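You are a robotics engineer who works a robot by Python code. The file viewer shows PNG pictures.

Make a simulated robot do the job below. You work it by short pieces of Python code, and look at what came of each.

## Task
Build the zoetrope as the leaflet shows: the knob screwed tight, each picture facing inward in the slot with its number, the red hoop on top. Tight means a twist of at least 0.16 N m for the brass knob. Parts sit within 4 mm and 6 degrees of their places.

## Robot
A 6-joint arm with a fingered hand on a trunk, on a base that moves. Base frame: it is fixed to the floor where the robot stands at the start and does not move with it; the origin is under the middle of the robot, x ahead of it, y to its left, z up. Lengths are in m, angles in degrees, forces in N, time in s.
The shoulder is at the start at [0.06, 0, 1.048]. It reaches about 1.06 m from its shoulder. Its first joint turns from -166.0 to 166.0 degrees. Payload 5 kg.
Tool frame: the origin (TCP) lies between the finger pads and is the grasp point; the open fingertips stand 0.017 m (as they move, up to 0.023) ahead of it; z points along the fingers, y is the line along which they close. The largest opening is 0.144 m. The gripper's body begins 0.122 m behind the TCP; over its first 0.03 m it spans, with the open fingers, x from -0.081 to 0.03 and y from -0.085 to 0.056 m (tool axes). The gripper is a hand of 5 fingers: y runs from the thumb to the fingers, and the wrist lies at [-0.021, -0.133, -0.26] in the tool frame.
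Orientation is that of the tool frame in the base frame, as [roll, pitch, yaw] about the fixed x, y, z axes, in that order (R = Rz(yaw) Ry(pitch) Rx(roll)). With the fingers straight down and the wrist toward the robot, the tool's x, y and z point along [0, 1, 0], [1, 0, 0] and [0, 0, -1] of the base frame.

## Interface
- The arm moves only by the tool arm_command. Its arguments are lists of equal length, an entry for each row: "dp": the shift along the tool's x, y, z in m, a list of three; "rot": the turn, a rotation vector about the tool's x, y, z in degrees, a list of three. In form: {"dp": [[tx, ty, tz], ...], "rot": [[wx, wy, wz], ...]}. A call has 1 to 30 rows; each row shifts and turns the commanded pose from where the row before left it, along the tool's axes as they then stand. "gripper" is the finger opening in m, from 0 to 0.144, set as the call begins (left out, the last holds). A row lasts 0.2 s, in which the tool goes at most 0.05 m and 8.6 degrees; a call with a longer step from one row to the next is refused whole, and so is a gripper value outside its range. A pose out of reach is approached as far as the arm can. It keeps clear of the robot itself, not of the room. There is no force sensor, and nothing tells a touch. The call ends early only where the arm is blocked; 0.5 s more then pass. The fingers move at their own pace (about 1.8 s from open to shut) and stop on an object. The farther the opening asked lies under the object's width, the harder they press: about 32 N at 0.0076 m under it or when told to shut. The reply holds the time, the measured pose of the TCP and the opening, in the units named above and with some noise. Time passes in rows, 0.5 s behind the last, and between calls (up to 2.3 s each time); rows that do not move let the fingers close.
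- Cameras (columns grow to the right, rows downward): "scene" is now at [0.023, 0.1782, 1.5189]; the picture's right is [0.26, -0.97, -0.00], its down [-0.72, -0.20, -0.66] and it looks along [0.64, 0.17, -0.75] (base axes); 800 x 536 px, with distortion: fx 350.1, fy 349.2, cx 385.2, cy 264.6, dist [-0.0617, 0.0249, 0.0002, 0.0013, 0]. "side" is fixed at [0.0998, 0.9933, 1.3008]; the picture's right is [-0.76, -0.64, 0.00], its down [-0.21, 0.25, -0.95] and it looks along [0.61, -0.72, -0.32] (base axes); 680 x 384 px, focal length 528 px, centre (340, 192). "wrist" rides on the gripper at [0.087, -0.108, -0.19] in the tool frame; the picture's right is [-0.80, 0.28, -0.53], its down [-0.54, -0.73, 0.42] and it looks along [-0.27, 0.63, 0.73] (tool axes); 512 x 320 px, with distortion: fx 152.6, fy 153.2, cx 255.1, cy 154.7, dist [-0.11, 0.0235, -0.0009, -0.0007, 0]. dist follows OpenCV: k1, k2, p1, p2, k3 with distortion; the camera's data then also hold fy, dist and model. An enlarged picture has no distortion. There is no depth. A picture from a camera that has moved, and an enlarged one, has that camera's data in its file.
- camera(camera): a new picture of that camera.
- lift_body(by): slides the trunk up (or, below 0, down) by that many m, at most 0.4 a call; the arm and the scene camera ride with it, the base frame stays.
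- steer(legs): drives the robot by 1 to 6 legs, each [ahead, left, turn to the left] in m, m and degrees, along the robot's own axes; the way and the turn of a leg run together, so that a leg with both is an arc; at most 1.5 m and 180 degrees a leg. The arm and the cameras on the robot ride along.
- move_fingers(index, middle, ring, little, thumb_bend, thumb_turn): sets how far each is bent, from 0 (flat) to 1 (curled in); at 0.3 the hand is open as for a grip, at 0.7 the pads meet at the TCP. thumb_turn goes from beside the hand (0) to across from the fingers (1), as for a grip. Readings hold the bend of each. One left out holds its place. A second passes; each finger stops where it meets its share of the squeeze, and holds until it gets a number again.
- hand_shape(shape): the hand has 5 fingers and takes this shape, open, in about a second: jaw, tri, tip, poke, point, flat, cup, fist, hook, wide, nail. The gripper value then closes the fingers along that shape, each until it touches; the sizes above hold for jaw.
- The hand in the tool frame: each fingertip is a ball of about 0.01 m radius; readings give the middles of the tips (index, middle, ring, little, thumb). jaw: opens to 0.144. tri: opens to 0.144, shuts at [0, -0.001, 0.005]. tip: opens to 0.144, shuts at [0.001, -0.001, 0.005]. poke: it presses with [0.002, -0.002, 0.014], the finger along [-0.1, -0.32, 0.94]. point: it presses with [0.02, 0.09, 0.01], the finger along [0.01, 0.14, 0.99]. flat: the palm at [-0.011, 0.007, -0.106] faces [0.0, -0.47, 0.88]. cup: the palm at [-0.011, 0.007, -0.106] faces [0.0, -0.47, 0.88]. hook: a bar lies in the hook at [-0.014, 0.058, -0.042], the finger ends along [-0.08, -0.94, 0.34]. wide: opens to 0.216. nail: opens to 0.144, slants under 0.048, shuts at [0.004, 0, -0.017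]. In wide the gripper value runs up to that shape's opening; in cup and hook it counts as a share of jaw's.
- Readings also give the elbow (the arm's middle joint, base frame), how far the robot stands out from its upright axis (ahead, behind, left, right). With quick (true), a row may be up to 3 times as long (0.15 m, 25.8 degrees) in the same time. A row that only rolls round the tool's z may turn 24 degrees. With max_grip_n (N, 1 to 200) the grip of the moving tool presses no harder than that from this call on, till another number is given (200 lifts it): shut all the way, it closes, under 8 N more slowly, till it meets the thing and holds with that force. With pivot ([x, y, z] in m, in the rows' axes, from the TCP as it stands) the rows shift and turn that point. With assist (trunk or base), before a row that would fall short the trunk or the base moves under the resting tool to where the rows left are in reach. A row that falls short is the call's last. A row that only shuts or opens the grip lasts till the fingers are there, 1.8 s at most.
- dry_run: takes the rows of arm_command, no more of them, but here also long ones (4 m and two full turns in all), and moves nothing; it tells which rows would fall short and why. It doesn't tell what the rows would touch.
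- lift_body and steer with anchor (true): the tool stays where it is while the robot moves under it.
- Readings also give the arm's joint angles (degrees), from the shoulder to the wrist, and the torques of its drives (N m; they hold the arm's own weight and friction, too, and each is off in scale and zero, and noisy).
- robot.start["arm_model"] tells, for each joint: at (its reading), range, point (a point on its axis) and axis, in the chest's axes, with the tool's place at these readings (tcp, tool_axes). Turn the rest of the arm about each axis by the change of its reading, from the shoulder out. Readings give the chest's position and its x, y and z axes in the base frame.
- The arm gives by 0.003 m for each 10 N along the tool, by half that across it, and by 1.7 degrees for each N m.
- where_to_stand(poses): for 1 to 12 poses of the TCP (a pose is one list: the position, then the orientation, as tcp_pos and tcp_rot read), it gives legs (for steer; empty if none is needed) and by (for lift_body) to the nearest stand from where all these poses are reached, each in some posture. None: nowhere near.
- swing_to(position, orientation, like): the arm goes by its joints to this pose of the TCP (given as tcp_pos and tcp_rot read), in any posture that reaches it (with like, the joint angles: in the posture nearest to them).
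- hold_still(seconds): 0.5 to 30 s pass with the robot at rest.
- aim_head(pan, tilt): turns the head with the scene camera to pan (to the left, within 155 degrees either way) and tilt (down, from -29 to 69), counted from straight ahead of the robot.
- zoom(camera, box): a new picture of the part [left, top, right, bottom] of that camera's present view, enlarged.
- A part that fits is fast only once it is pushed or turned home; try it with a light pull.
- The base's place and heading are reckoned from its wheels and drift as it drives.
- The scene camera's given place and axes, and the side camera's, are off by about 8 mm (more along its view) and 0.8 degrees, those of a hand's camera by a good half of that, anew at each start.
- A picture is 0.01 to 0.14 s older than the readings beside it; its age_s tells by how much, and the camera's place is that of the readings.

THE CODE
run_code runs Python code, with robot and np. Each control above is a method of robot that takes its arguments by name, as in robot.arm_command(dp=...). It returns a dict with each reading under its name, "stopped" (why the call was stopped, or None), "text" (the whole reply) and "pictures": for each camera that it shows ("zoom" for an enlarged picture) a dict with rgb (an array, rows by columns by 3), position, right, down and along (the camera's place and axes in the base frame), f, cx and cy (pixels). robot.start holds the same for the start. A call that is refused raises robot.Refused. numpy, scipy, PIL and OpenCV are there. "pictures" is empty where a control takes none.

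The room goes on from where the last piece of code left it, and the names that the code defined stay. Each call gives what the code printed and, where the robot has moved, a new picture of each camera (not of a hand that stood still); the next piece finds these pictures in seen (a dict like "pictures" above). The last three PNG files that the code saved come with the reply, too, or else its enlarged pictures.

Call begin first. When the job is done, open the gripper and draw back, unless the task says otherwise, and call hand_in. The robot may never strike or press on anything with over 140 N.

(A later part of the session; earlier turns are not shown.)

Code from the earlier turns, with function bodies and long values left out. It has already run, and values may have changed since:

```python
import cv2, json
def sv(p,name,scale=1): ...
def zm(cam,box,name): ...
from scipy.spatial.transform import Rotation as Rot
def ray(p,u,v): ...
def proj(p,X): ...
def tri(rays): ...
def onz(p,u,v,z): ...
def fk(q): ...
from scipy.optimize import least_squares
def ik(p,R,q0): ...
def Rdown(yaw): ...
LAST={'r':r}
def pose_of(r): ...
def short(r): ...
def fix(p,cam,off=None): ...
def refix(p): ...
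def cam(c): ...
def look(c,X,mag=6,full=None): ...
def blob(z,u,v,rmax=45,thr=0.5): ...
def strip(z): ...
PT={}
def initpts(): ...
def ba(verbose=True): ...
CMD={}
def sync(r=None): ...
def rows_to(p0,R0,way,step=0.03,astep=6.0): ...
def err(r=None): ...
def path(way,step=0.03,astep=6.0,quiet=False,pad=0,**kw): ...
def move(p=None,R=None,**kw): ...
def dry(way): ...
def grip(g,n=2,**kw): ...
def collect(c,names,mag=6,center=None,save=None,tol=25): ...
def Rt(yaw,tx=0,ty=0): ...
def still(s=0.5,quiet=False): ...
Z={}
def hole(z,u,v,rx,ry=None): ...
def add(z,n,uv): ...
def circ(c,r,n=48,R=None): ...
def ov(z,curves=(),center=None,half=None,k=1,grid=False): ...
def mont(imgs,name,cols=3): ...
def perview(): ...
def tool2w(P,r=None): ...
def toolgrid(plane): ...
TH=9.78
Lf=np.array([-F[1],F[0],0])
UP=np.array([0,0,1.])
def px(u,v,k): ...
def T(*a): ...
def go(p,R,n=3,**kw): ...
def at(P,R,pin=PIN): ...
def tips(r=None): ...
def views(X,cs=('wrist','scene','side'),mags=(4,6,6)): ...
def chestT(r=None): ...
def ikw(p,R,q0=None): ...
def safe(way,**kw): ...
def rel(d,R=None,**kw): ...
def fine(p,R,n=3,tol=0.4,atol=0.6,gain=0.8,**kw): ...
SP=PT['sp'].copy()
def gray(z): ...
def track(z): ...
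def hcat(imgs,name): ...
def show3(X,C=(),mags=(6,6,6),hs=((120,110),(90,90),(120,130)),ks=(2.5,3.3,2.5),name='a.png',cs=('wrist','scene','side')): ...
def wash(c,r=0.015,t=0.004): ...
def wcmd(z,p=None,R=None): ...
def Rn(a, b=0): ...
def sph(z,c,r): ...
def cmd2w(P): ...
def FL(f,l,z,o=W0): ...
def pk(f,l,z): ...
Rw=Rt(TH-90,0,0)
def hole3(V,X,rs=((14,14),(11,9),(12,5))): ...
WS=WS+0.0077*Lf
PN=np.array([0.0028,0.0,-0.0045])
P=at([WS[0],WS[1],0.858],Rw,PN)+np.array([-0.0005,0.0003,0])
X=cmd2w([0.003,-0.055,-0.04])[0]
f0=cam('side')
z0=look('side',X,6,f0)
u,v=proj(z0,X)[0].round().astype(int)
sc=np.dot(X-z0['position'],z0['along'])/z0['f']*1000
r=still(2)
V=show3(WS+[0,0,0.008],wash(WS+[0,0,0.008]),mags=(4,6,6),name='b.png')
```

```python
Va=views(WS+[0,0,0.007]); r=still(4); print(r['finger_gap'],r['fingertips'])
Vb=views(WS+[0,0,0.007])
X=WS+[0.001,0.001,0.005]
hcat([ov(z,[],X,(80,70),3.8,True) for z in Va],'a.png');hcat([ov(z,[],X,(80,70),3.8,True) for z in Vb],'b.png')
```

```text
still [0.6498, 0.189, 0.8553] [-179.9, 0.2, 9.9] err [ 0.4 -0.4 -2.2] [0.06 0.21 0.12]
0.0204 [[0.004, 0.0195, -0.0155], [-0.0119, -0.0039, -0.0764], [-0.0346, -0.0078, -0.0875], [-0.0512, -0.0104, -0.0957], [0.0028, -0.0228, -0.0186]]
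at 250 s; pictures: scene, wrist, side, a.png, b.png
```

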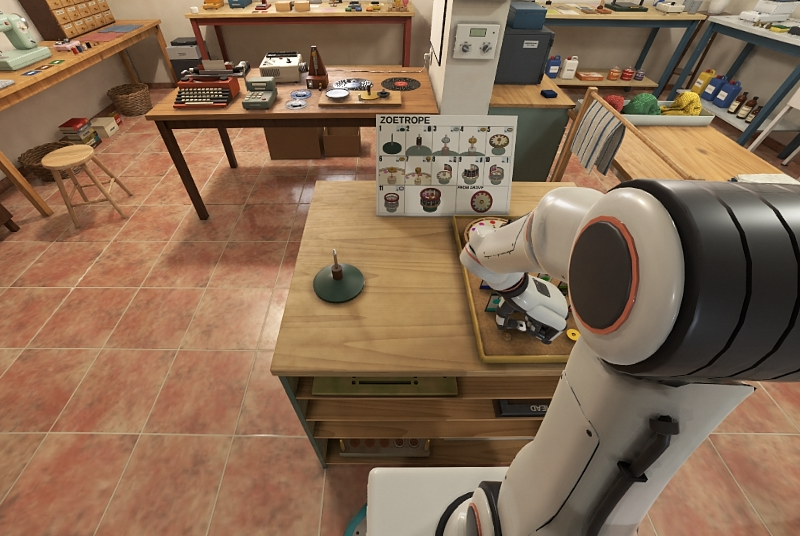

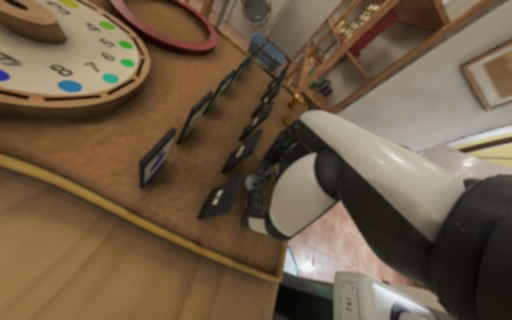

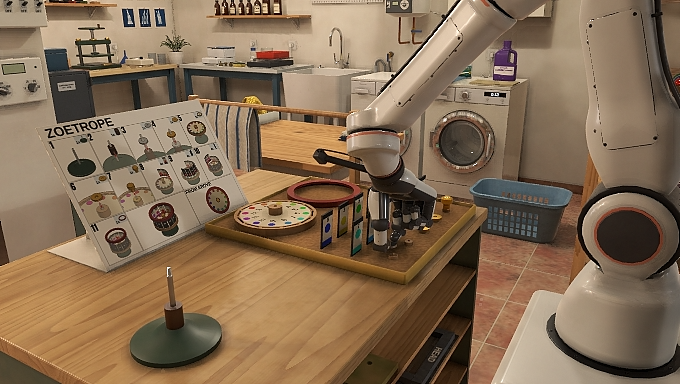

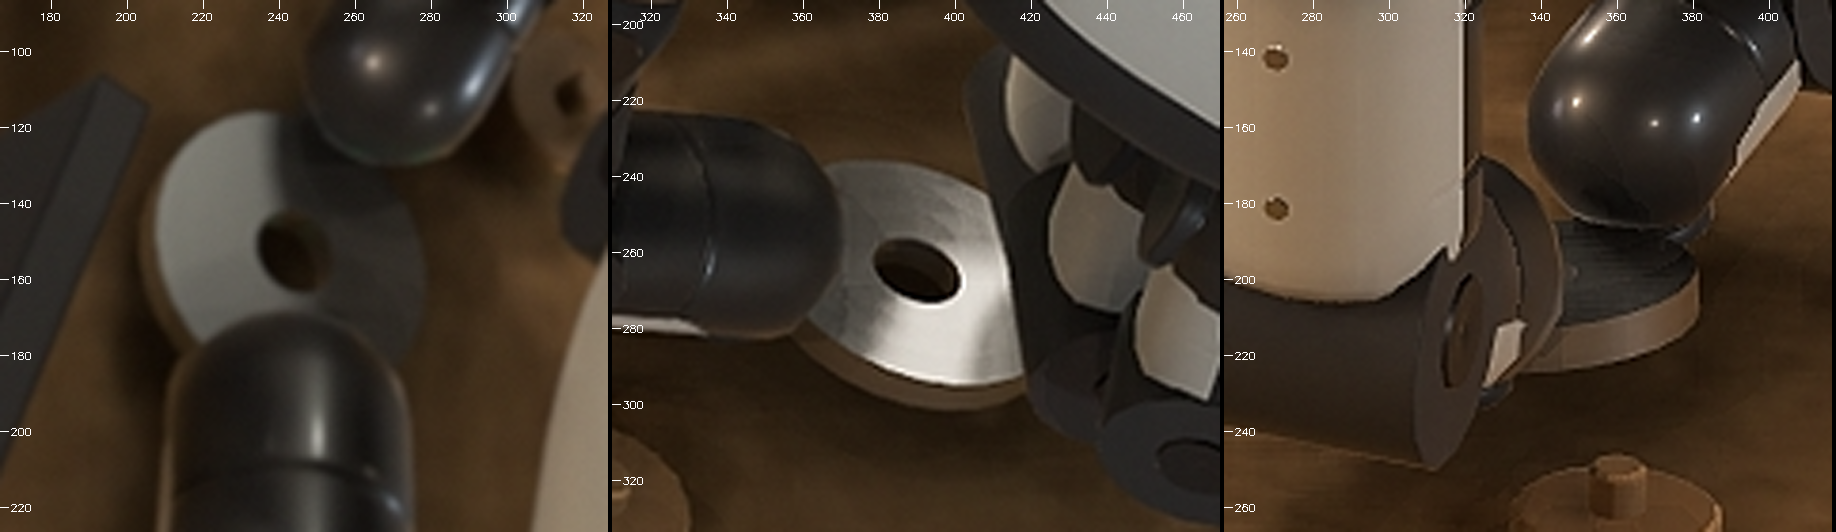

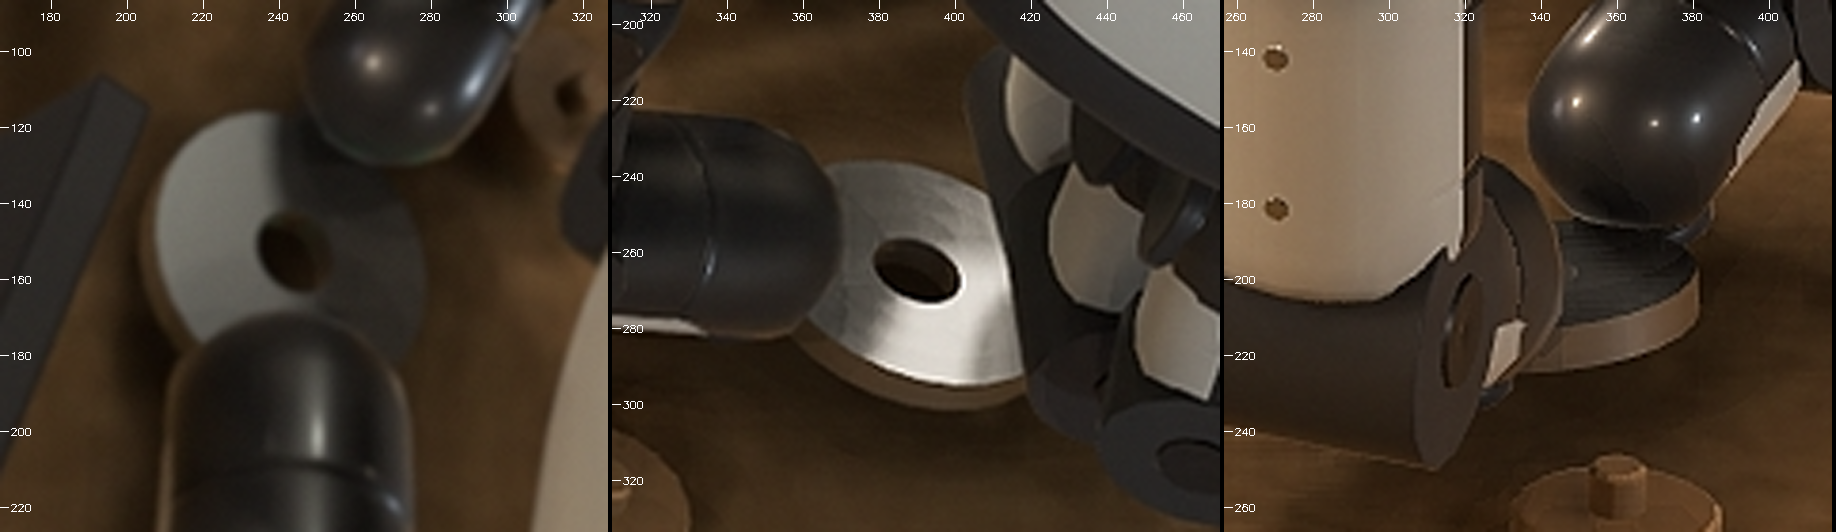

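```python
def labimg(z):
    if '_lab' not in z: z['_lab']=cv2.GaussianBlur(cv2.cvtColor(np.array(z['rgb']).astype(np.float32)/255,cv2.COLOR_RGB2LAB),(0,0),0.7)
    return z['_lab']
def edgesearch(z,P,Nn,rng,ming=2.0):
    L=labimg(z); s=np.arange(-rng,rng+.01,0.25)
    Q=(P[:,None,:]+Nn[:,None,:]*s[None,:,None]).astype(np.float32)
    I=cv2.remap(L,Q[...,0],Q[...,1],cv2.INTER_LINEAR,borderMode=cv2.BORDER_REPLICATE)
    g=np.linalg.norm(I[:,4:]-I[:,:-4],axis=2); sm=s[2:-2]
    w=g*np.exp(-0.5*(sm/(rng*0.8))**2); k=w.argmax(1); gm=g[np.arange(len(P)),k]
    H,W=L.shape[:2]
    ok=(gm>ming)&(k>0)&(k<len(sm)-1)&(P[:,0]>3)&(P[:,0]<W-4)&(P[:,1]>3)&(P[:,1]<H-4)
    return sm[k],ok,gm
def fitmodel(Vs,model,x0,sig,rngs=(8,5,3,2),ming=2.0,verbose=True):
    # model(x,z)-> list of polylines (3D) visible in z ; x0 in m/rad, sig priors
    x0=np.array(x0,float);x=x0.copy();sig=np.array(sig,float)
    for rng in rngs:
        D=[]
        for z in Vs:
            Ps=[proj(z,C) for C in model(x,z)]; Ns=[]
            for P in Ps:
                t=np.gradient(P,axis=0); t/=np.linalg.norm(t,axis=1)[:,None]+1e-9; Ns.append(np.stack([-t[:,1],t[:,0]],1))
            P=np.concatenate(Ps);N=np.concatenate(Ns); s,ok,gm=edgesearch(z,P,N,rng,ming)
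            D.append((z,P+N*s[:,None],N,ok))
        def f(y):
            xx=x0+y*sig
            return np.r_[np.concatenate([((proj(z,np.concatenate(model(xx,z)))-Q)*N).sum(1)[ok] for z,Q,N,ok in D]),y*0.5]
        s=least_squares(f,(x-x0)/sig,loss='cauchy',f_scale=max(0.5,rng/5),diff_step=None,x_scale=1.0,jac='3-point'); x=x0+s.x*sig
    if verbose: print('fit: n',len(s.fun),'of',sum(len(d[3]) for d in D),'med px',np.median(abs(s.fun)).round(2))
    return x
def Rxy(a,b): return Rot.from_rotvec([a,b,0]).as_matrix()
def wmodel(x,z): 
    R=Rxy(x[3],x[4]); return [circ(x[:3],0.015,60,R),circ(x[:3],0.0043,30,R)]
def fitwasher(X,tilt=(0,0),name='a.png',use=(0,1,2)):
    V=views(X); V[0]=wcmd(V[0]); x=fitmodel([V[i] for i in use],wmodel,[*X,*tilt],[.003]*3+[.2]*2)
    hcat([ov(z,wmodel(x,z),x[:3],(80,70),3.8,True) for z in V],name)
    print('centre',x[:3].round(4),'tilt',np.degrees(x[3:]).round(1),'tool',(CMD['R'].T@(x[:3]-CMD['p'])).round(4)); return x,V
rel([0,0,0.012],step=0.004); r=still(1.0); print(r['finger_gap'])
x,V=fitwasher(WS+[0.001,0.001,0.017],np.radians(12)*Lf[:2])
```

```text
still [0.6498, 0.1888, 0.8692] [-179.9, 0.2, 9.9] err [ 0.4 -0.6 -0.3] [0.06 0.21 0.12]
0.0204
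fit: n 182 of 276 med px 0.23
centre [0.6536 0.19   0.8792] tilt [1.8 7.3] tool [ 0.0043  0.0002 -0.0097]
at 252 s; pictures: scene, wrist, side, a.png
```

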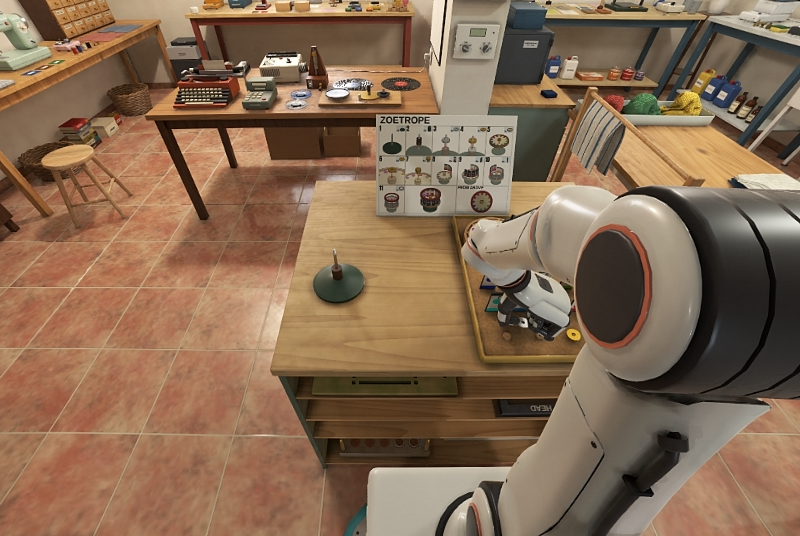

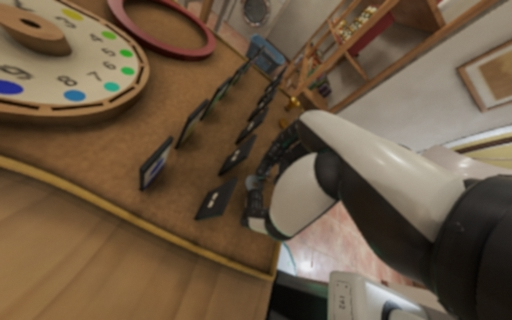

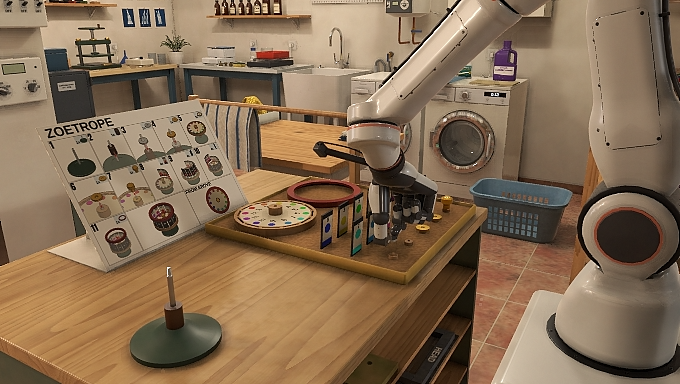

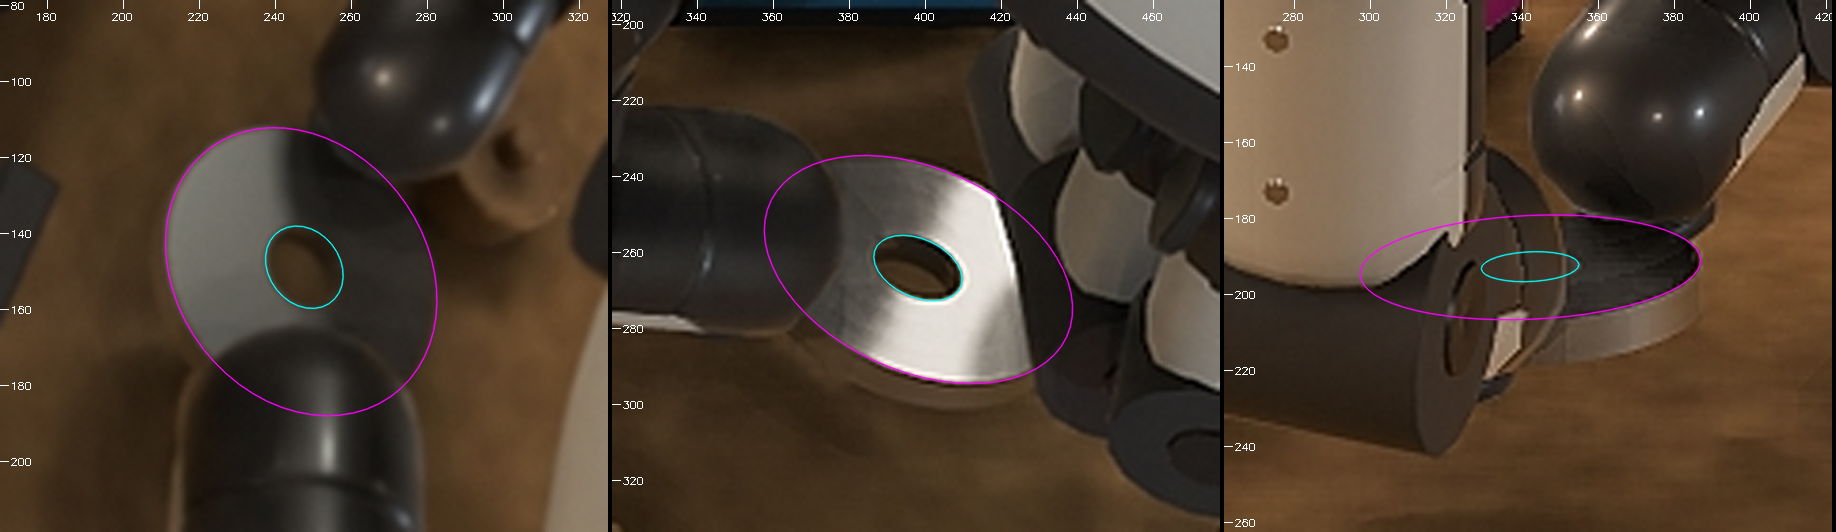

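```python
def held(x): return CMD['R'].T@(x[:3]-CMD['p']), CMD['R'].T@Rxy(x[3],x[4])@UP
def level(yaw,nt):
    R=Rt(yaw); n=R@nt; ax=np.cross(n,UP); a=np.arcsin(np.linalg.norm(ax))
    return Rot.from_rotvec(ax/(np.linalg.norm(ax)+1e-12)*a).as_matrix()@R
ct,nt=held(x)
Rp=level(70,nt)
rel([0,0,0.11],step=0.015)
safe([(at([0.70,0.35,1.03],level(-20,nt),ct),level(-20,nt)),(at(SP+[0,0,0.06],Rp,ct),Rp)],step=0.02,astep=5)
move(at(SP+[0,0,0.012],Rp,ct),Rp,step=0.008,pad=1)
x,V=fitwasher(cmd2w(ct)[0])
def tipmodel(x,z): return [circ(x[:3],0.0022,24)]
hcat([ov(z,wmodel(x,z)+[circ(SP,0.0022),circ(SP-[0,0,0.013],0.004),circ(SP-[0,0,0.03],0.004)],SP,(80,80),3.8,True) for z in V],'a.png')
print((x[:3]-SP)*1000)
```

```text
t=262.2 tcp=[0.7272, 0.6381, 1.0106] rot=[177.0, -7.0, 160.2] gap=0.0192 q=[-12.7, 19.0, 0.0, 92.1, 26.7, 60.8, -83.4] stop=None trunk=1.0473 err [-0.  -1.5 -0.4] [0.05 0.13 0.02]
t=263.8 tcp=[0.7262, 0.6388, 0.9618] rot=[177.0, -7.0, 160.2] gap=0.0192 q=[-12.6, 21.3, 0.0, 95.7, 31.8, 55.8, -87.4] stop=None trunk=1.0473 err [-1.  -0.8 -1.2] [0.05 0.13 0.02]
fit: n 109 of 276 med px 0.4
centre [0.7232 0.6396 0.9732] tilt [5.1 3.4] tool [ 0.005  -0.0008 -0.0098]
[-0.97711762 -0.66369834 12.08066229]
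at 264 s; pictures: scene, wrist, side, a.png
```

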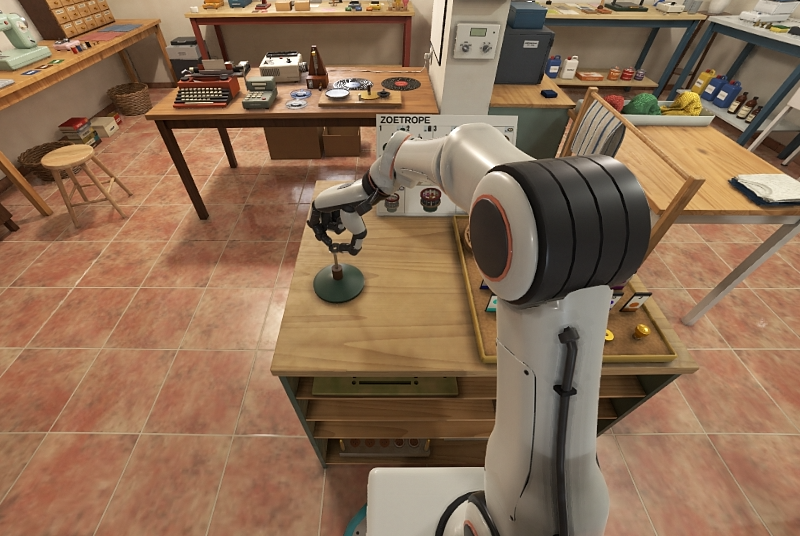

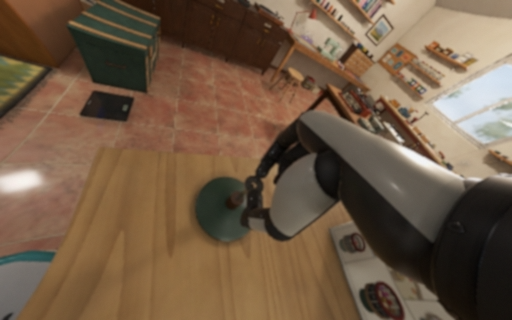

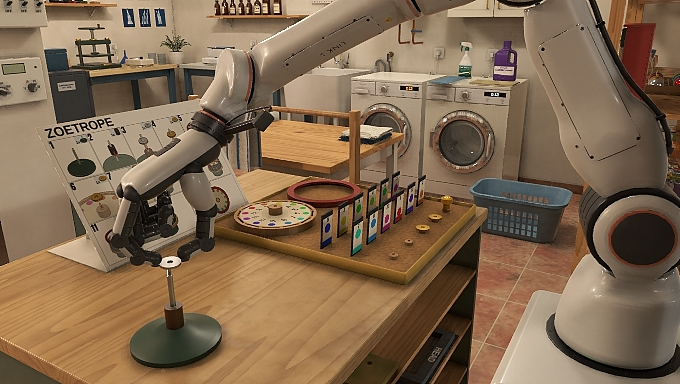

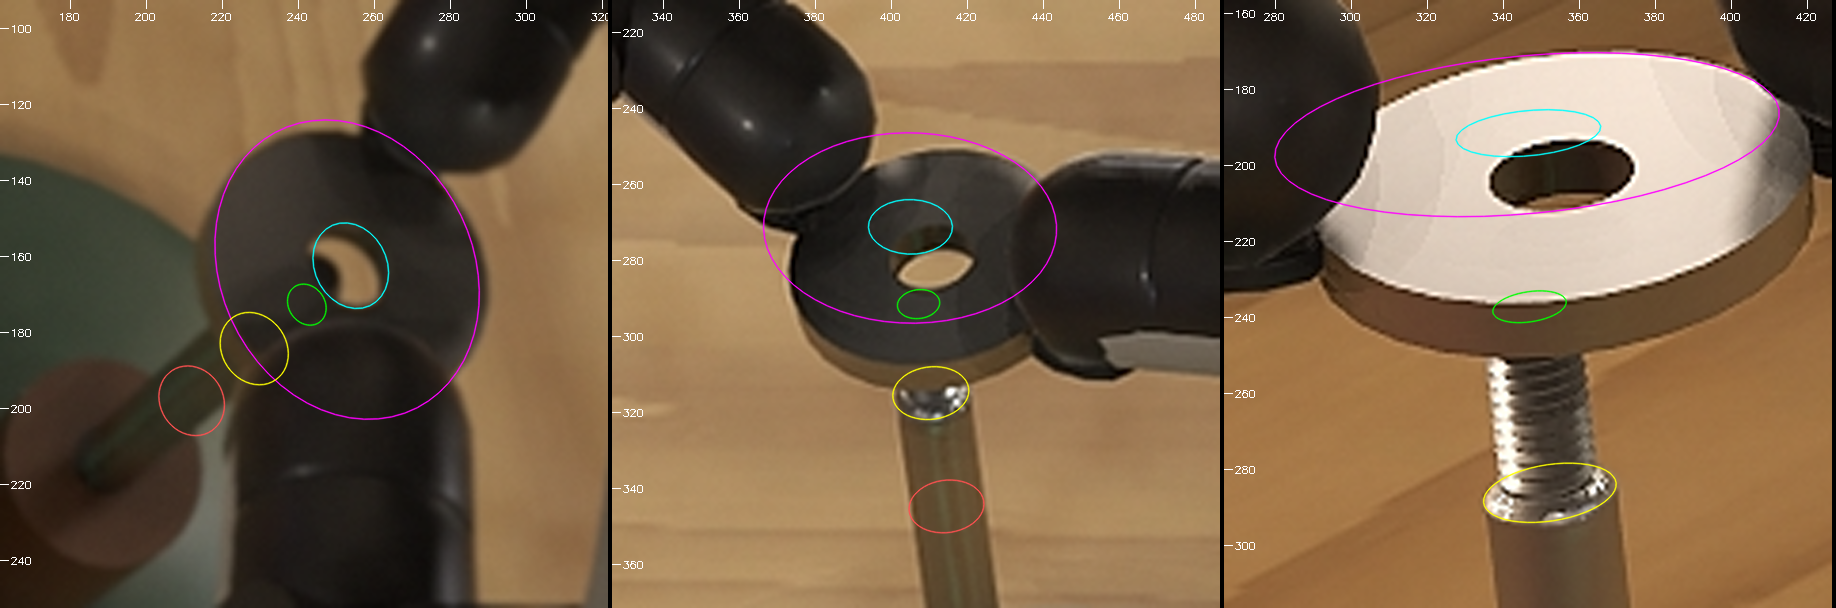

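```python
X,e=T((V[1],(411,278.5)),(V[2],(355.5,202.5))); print((X-SP)*1000,e)
x=fitmodel(V[1:],wmodel,[*X,0,0],[.002]*3+[.2]*2,rngs=(6,4,3,2)); print((x[:3]-SP)*1000,np.degrees(x[3:]))
SPC_=[circ(SP,0.0022),circ(SP-[0,0,0.013],0.004),circ(SP-[0,0,0.03],0.004)]
hcat([ov(z,wmodel(x,z)+SPC_,SP,(80,80),3.8,True) for z in V],'a.png')
```

```text
[-0.91321112 -2.69035866  8.42772927] [0.01 0.01]
fit: n 165 of 184 med px 0.23
[-1.17712233 -2.56697922  8.52307122] [-2.11758279 -5.36864448]
at 264 s; pictures: a.png
```

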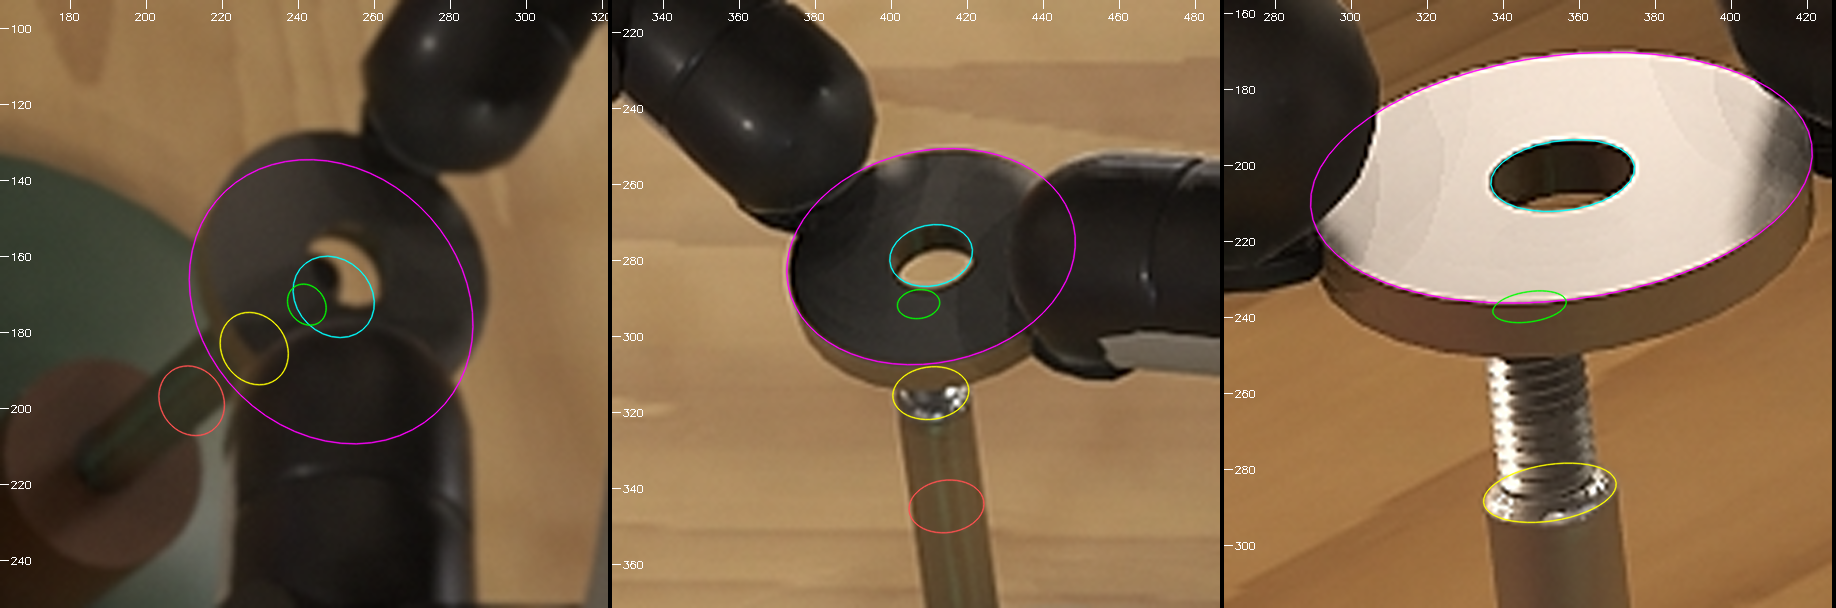

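```python
def align(x,target,level=True,**kw):
    dR=Rxy(x[3],x[4]).T if level else np.eye(3)
    kw.setdefault('step',0.002);kw.setdefault('astep',2)
    move(np.array(target)+dR@(CMD['p']-x[:3]),dR@CMD['R'],quiet=True,pad=1,**kw)
def fitw2(X,tilt=(0,0),name='a.png',rngs=(8,5,3,2)):
    V=views(X,cs=('scene','side'),mags=(6,6)); x=fitmodel(V,wmodel,[*X,*tilt],[.002]*3+[.15]*2,rngs=rngs)
    hcat([ov(z,wmodel(x,z)+SPC_,x[:3],(90,70),4,True) for z in V],name)
    print('rel tip',((x[:3]-SP)*1000).round(2),'tilt',np.degrees(x[3:]).round(1)); return x,V
align(x,SP+[0,0,0.007])
x,V=fitw2(SP+[0,0,0.007])
```

```text
fit: n 164 of 184 med px 0.25
rel tip [0.13 0.4  6.48] tilt [-0.1 -0.7]
at 265 s; pictures: scene, wrist, side, a.png
```

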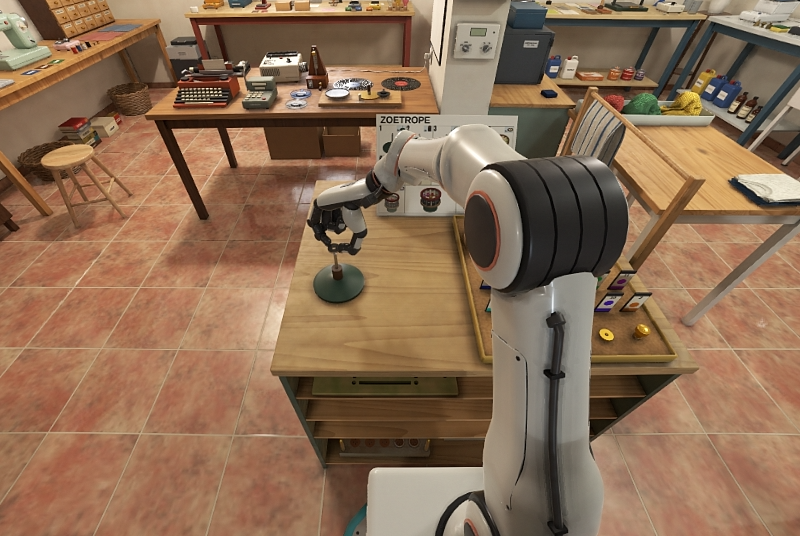

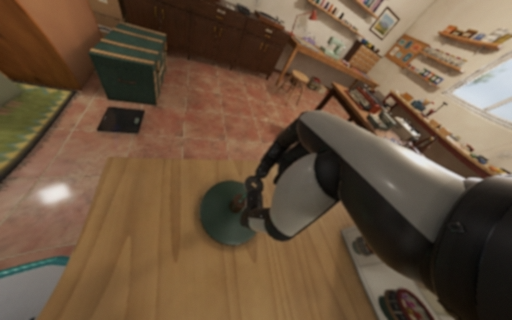

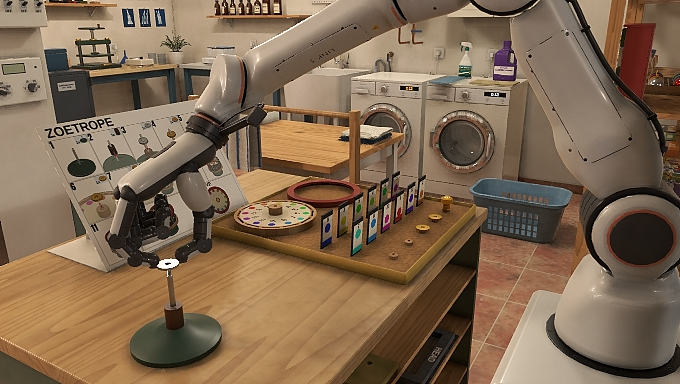

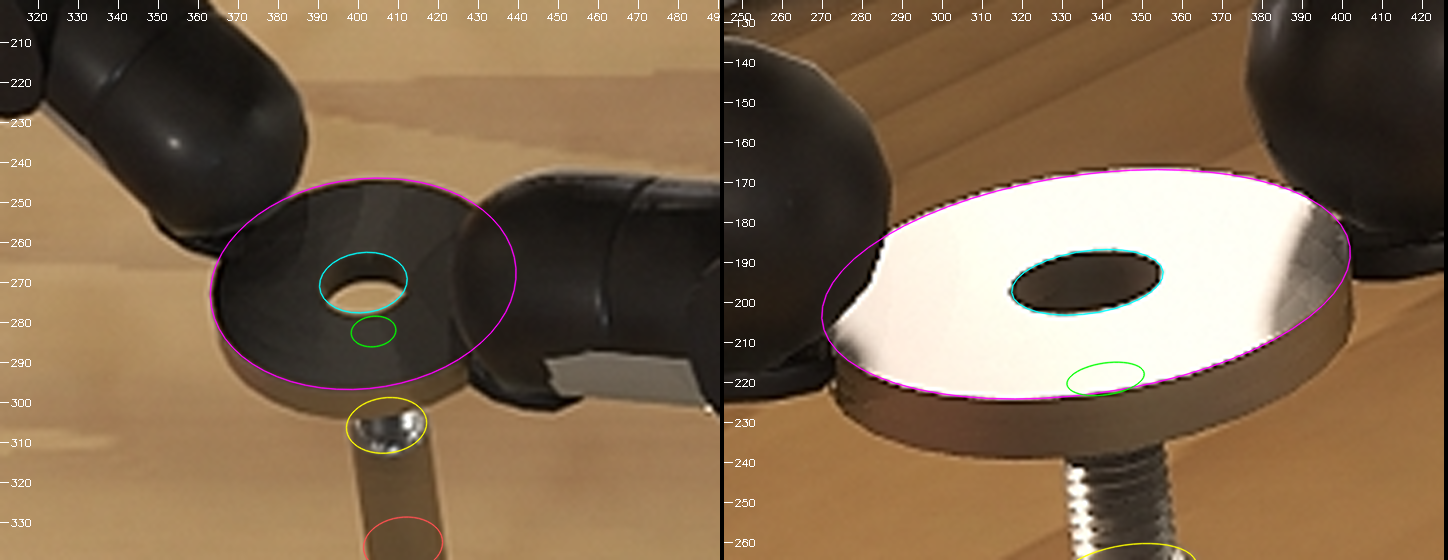

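```python
rel([0,-0.0003,-0.012],step=0.002); x,V=fitw2(SP+[0,0,-0.0055],name='a.png')
d=SP-x[:3]; d[2]=0
rel(d*0.7+[0,0,-0.014],step=0.002); x,V=fitw2(SP+[0,0,-0.0195],name='b.png'); print(LAST['r']['finger_gap'])
```

```text
fit: n 158 of 184 med px 0.24
rel tip [ 0.22 -0.58 -5.57] tilt [-0.4 -0.6]
fit: n 148 of 184 med px 0.24
rel tip [ -0.24   0.07 -19.  ] tilt [-0.3 -0.5]
0.0191
at 268 s; pictures: scene, wrist, side, a.png, b.png
```

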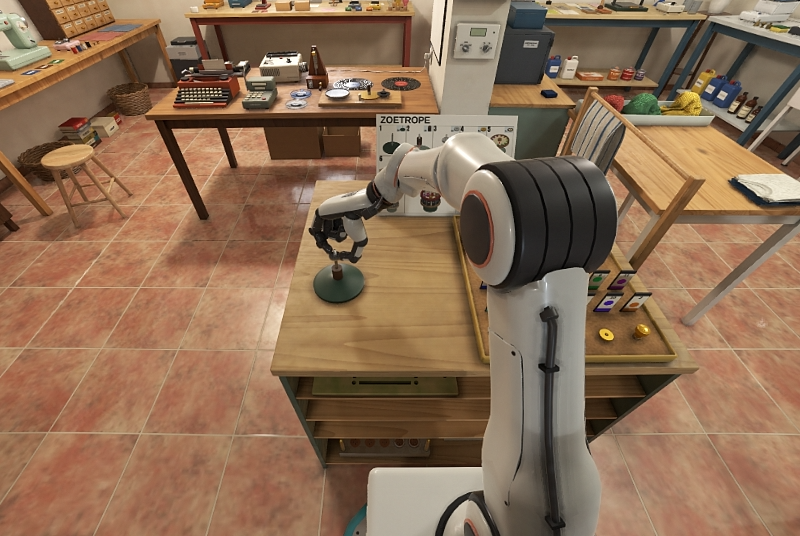

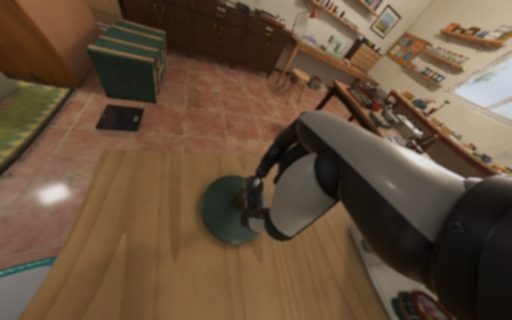

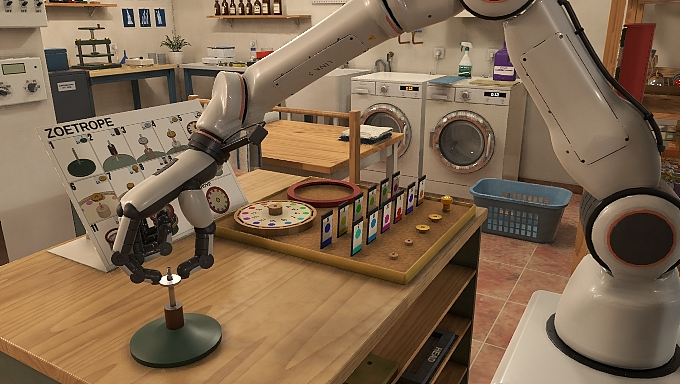

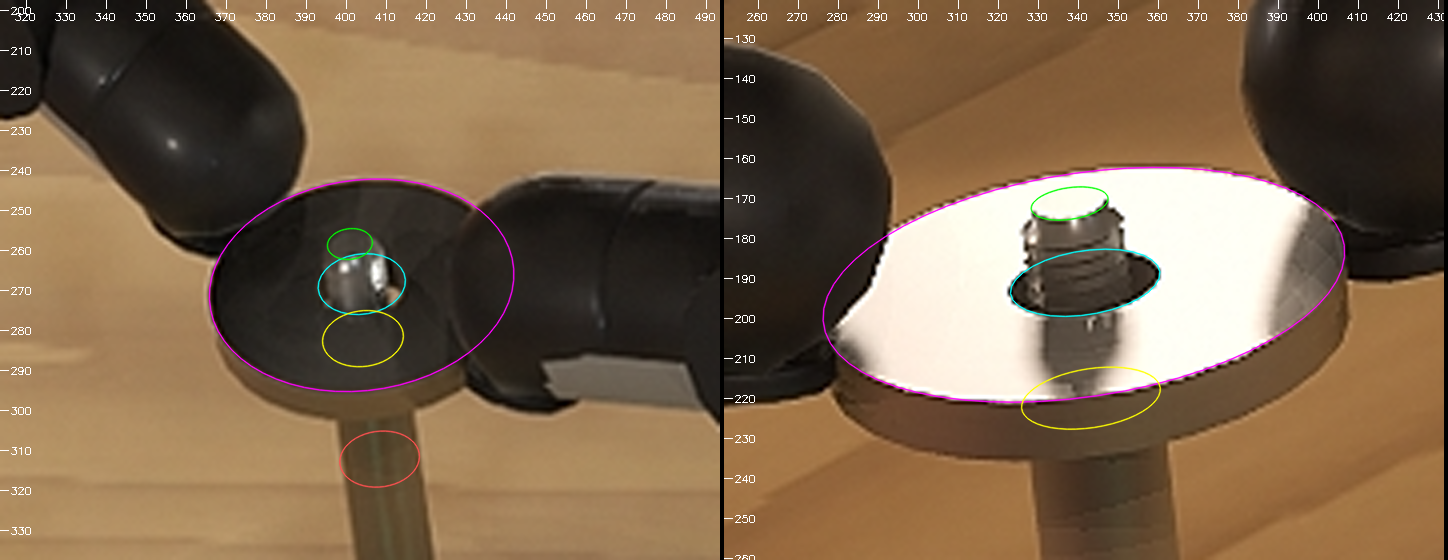

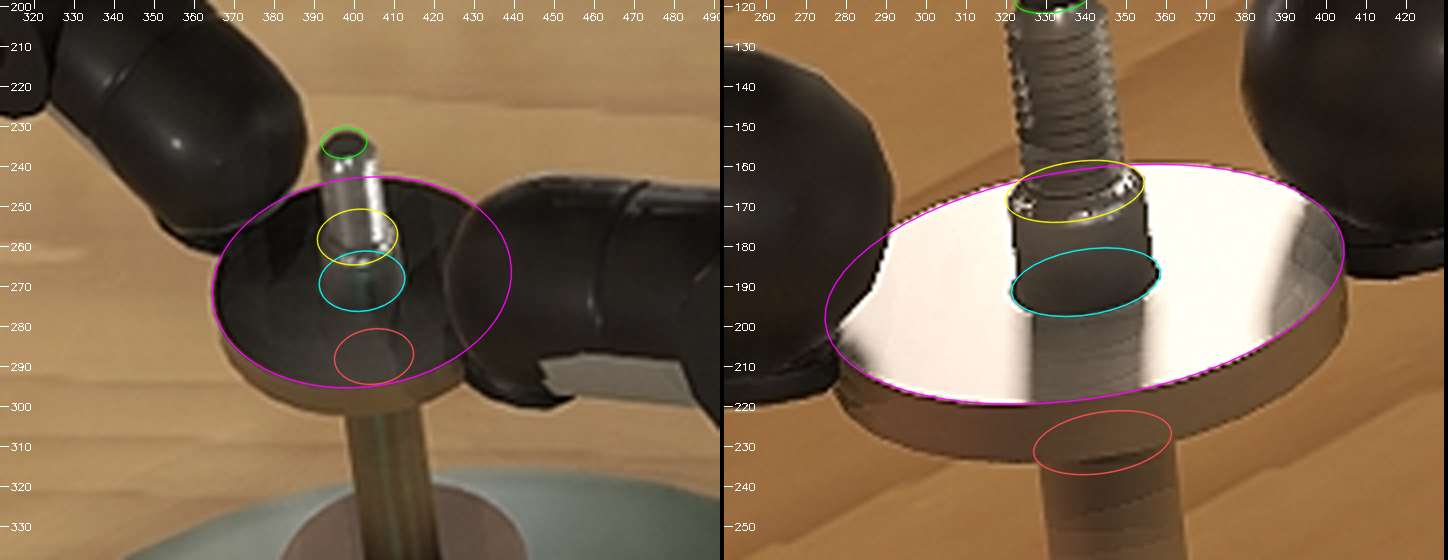

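```python
def onaxis(z,u,v,P=None):
    P=SP if P is None else P
    return tri([ray(refix(z),u,v),(P,UP)])
Xs,e=onaxis(Z['sp_spacer'],345,210.5); print(Xs,e)
dz=(Xs[2]+0.004+0.002)-x[2]; print(dz)
rel([0,0,dz],step=0.004); r=grip(0.044,n=4); rel([0,0,0.10],step=0.015)
z=look('side',SP-[0,0,0.045],6); sv(z,'a.png'); Z['st1']=z
```

```text
[0.72406812 0.6400528  0.89907388] [np.float64(0.0002890345737260197), np.float64(0.0002890345737260466)]
-0.03707120526396457
grip 0.0428 [0.0026, 0.0333, -0.0151] [0.0026, -0.0343, -0.0178] [0.68, 0.93, 0.95, 0.96, 0.48, 1.0] err [-1.3 -2.7 -1.3] [ 0.08 -0.16  0.46]
at 275 s; pictures: scene, wrist, side, a.png
```

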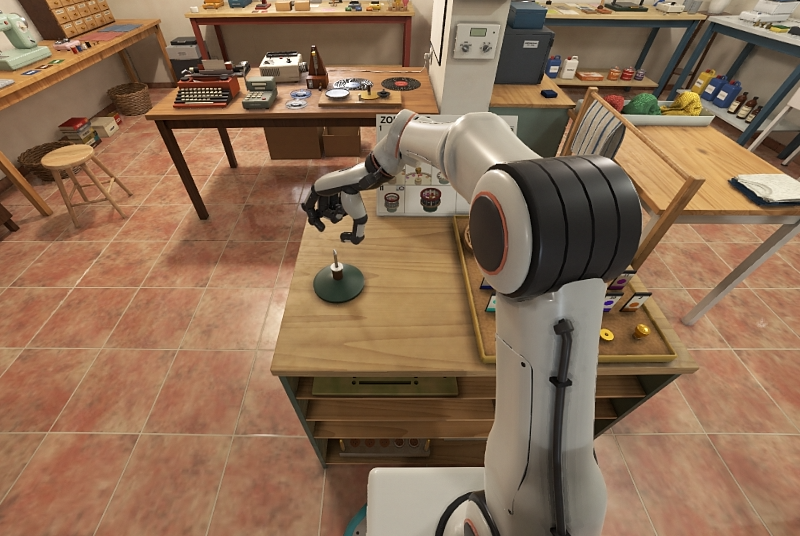

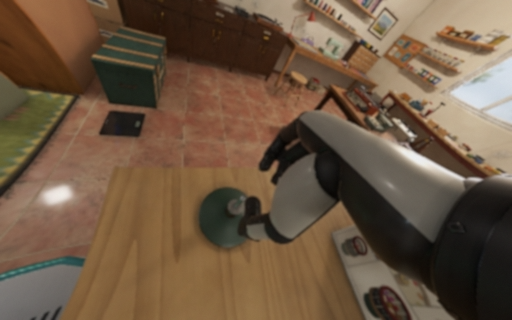

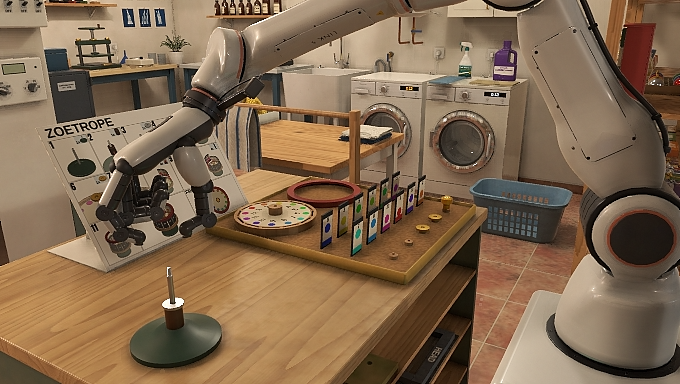

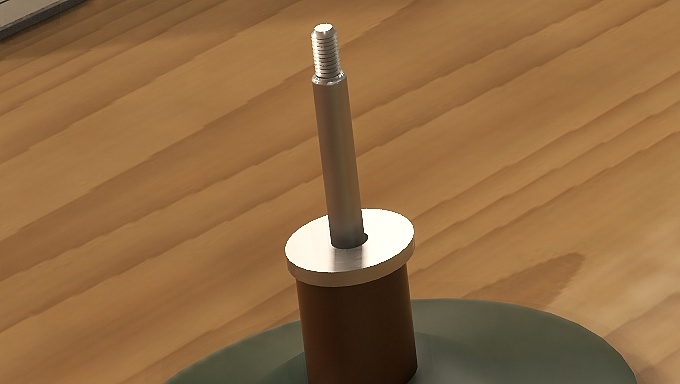

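```python
def prewasher(W):
    global Rw
    Rw=Rt(TH-90,0,0)
    P=at(W,Rw,np.array([0.003,0,0]))+[-0.0005,0.0003,0]; P[2]=W[2]-0.0128
    safe([([0.70,0.45,1.05],Rt(10)),(P+[0,0.05,0.16],Rw),(P+[0,0,0.12],Rw)],quiet=True)
    move(P+[0,0,0.03],Rw,step=0.015,quiet=True); move(P+[0,0,0.014],Rw,step=0.004,pad=1,quiet=True)
    V=views(W); V[0]=wcmd(V[0])
    x=fitmodel([V[0]],lambda x,z:wmodel([x[0],x[1],W[2],0,0],z),W[:2],[.002]*2,rngs=(10,6,3,2))
    Xw=np.r_[x,W[2]]; print('tool',(CMD['R'].T@(Xw-CMD['p'])).round(4),'vs map',((Xw-W)*1000).round(1))
    hcat([ov(z,wmodel([*(Xw if z is V[0] else W),0,0],z),W,(90,90),3.3,True) for z in V],'a.png')
    return P,Xw
W1=PT['w1'].copy(); P,Xw=prewasher(W1)
```

```text
fit: n 81 of 92 med px 0.18
tool [0.0026 0.0015 0.0012] vs map [-0.7 -1.2  0. ]
at 284 s; pictures: scene, wrist, side, a.png
```

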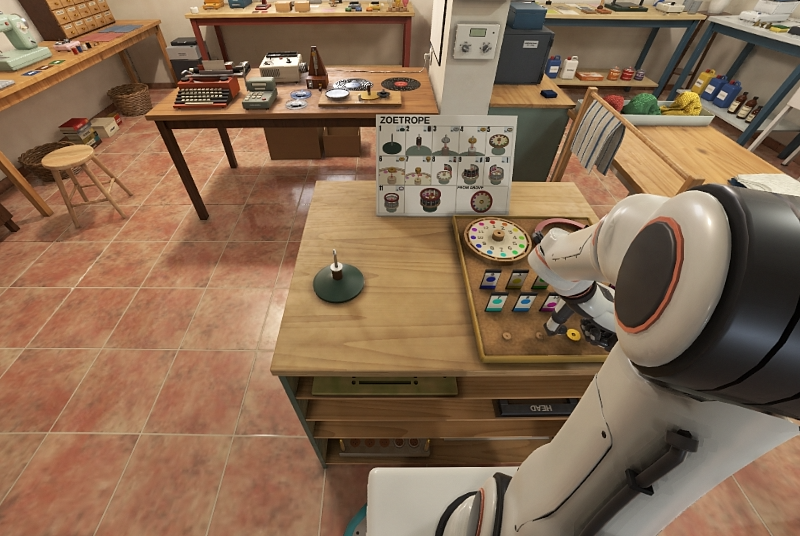

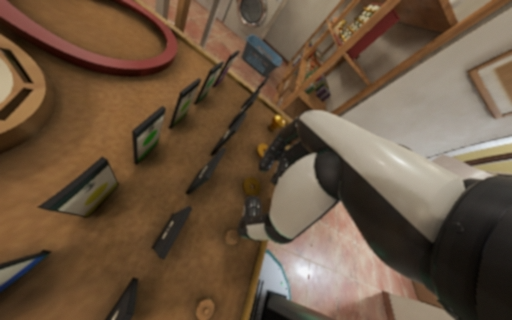

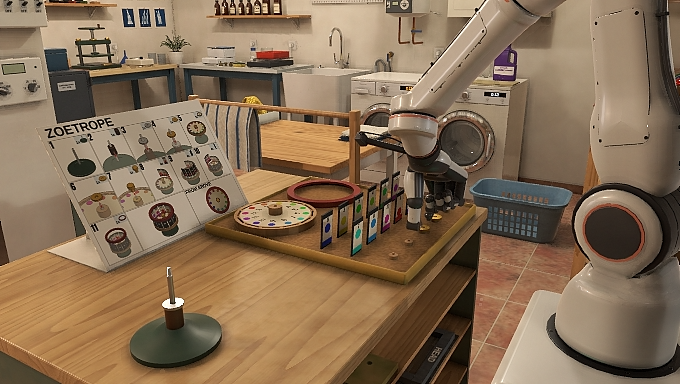

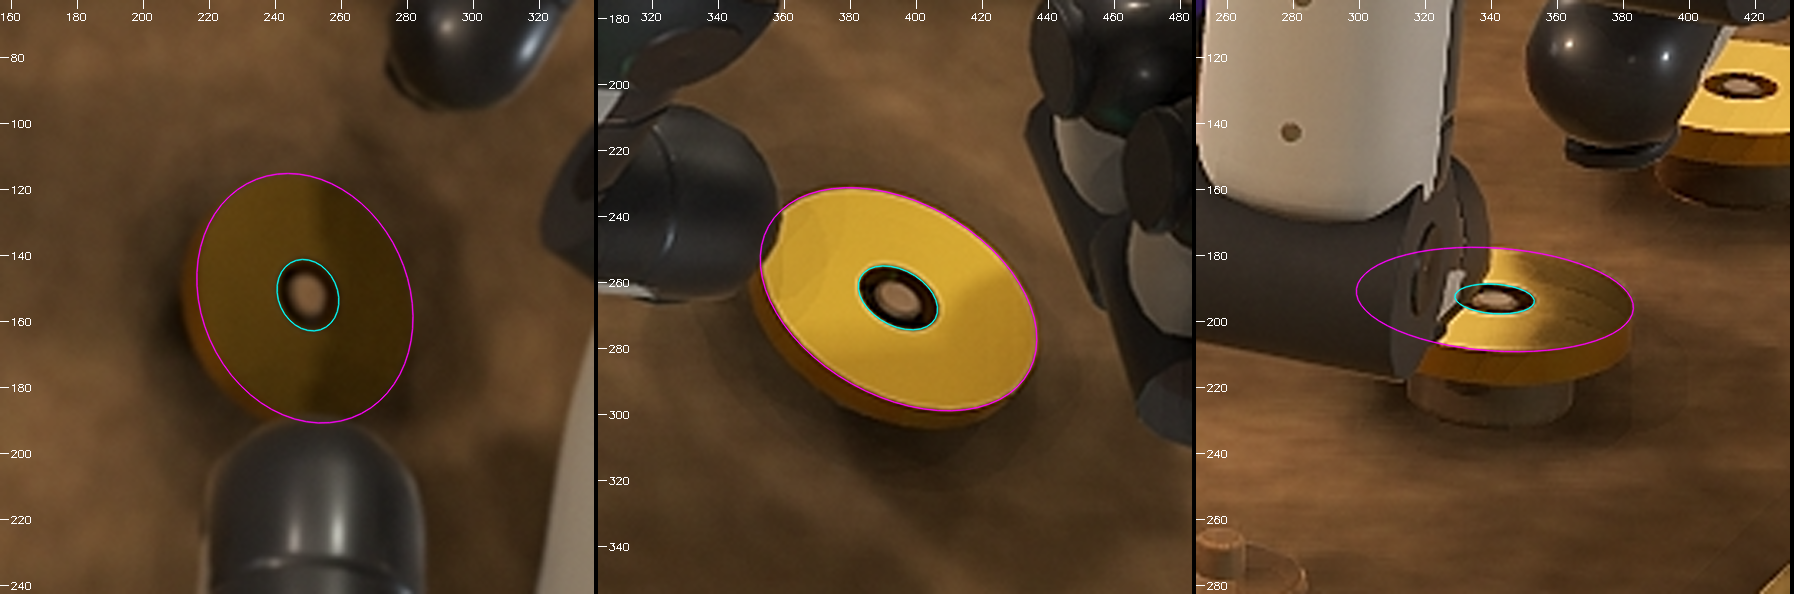

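```python
grip(0.037)
rel(CMD['R']@np.array([-0.0002,0.0013,0])+[0,0,-0.014],step=0.003,pad=1)
r=grip(0.0,n=8,max_grip_n=5); print(r['joint torques'])
V=show3(W1,wash(W1),mags=(6,6,6),hs=((90,90),)*3,ks=(3.3,)*3,name='b.png')
rel([0,0,0.0035],step=0.002); r=still(1); print(r['finger_gap'],r['fingertips'])
x,V=fitwasher(W1+[0,0,0.002],use=(1,2))
```

```text
grip 0.0361 [0.003, 0.0276, -0.0155] [0.0031, -0.0299, -0.0182] [0.7, 0.93, 0.95, 0.96, 0.48, 1.0] err [ 2.7 -0.4 -0. ] [-0.02  0.1   0.32]
grip 0.0213 [0.0038, 0.0206, -0.016] [0.0033, -0.024, -0.0182] [0.73, 0.99, 1.0, 1.0, 0.48, 1.0] err [ 3.3 -1.6 -0.5] [-0.02  0.1   0.32]
[0.37, -17.76, 1.5, -9.51, -1.37, 0.24, 0.14]
still [0.6462, 0.073, 0.8588] [-180.0, 0.1, 10.1] err [ 3.  -2.3 -1.7] [-0.02  0.1   0.32]
0.0194 [[0.0042, 0.0192, -0.0149], [-0.0128, -0.005, -0.0759], [-0.0356, -0.0081, -0.0872], [-0.0508, -0.011, -0.0953], [0.0044, -0.0239, -0.0181]]
fit: n 129 of 184 med px 0.22
centre [0.6466 0.0768 0.8703] tilt [3.7 0.9] tool [ 0.0036 -0.0009 -0.0098]
at 291 s; pictures: scene, wrist, side, b.png, a.png
```

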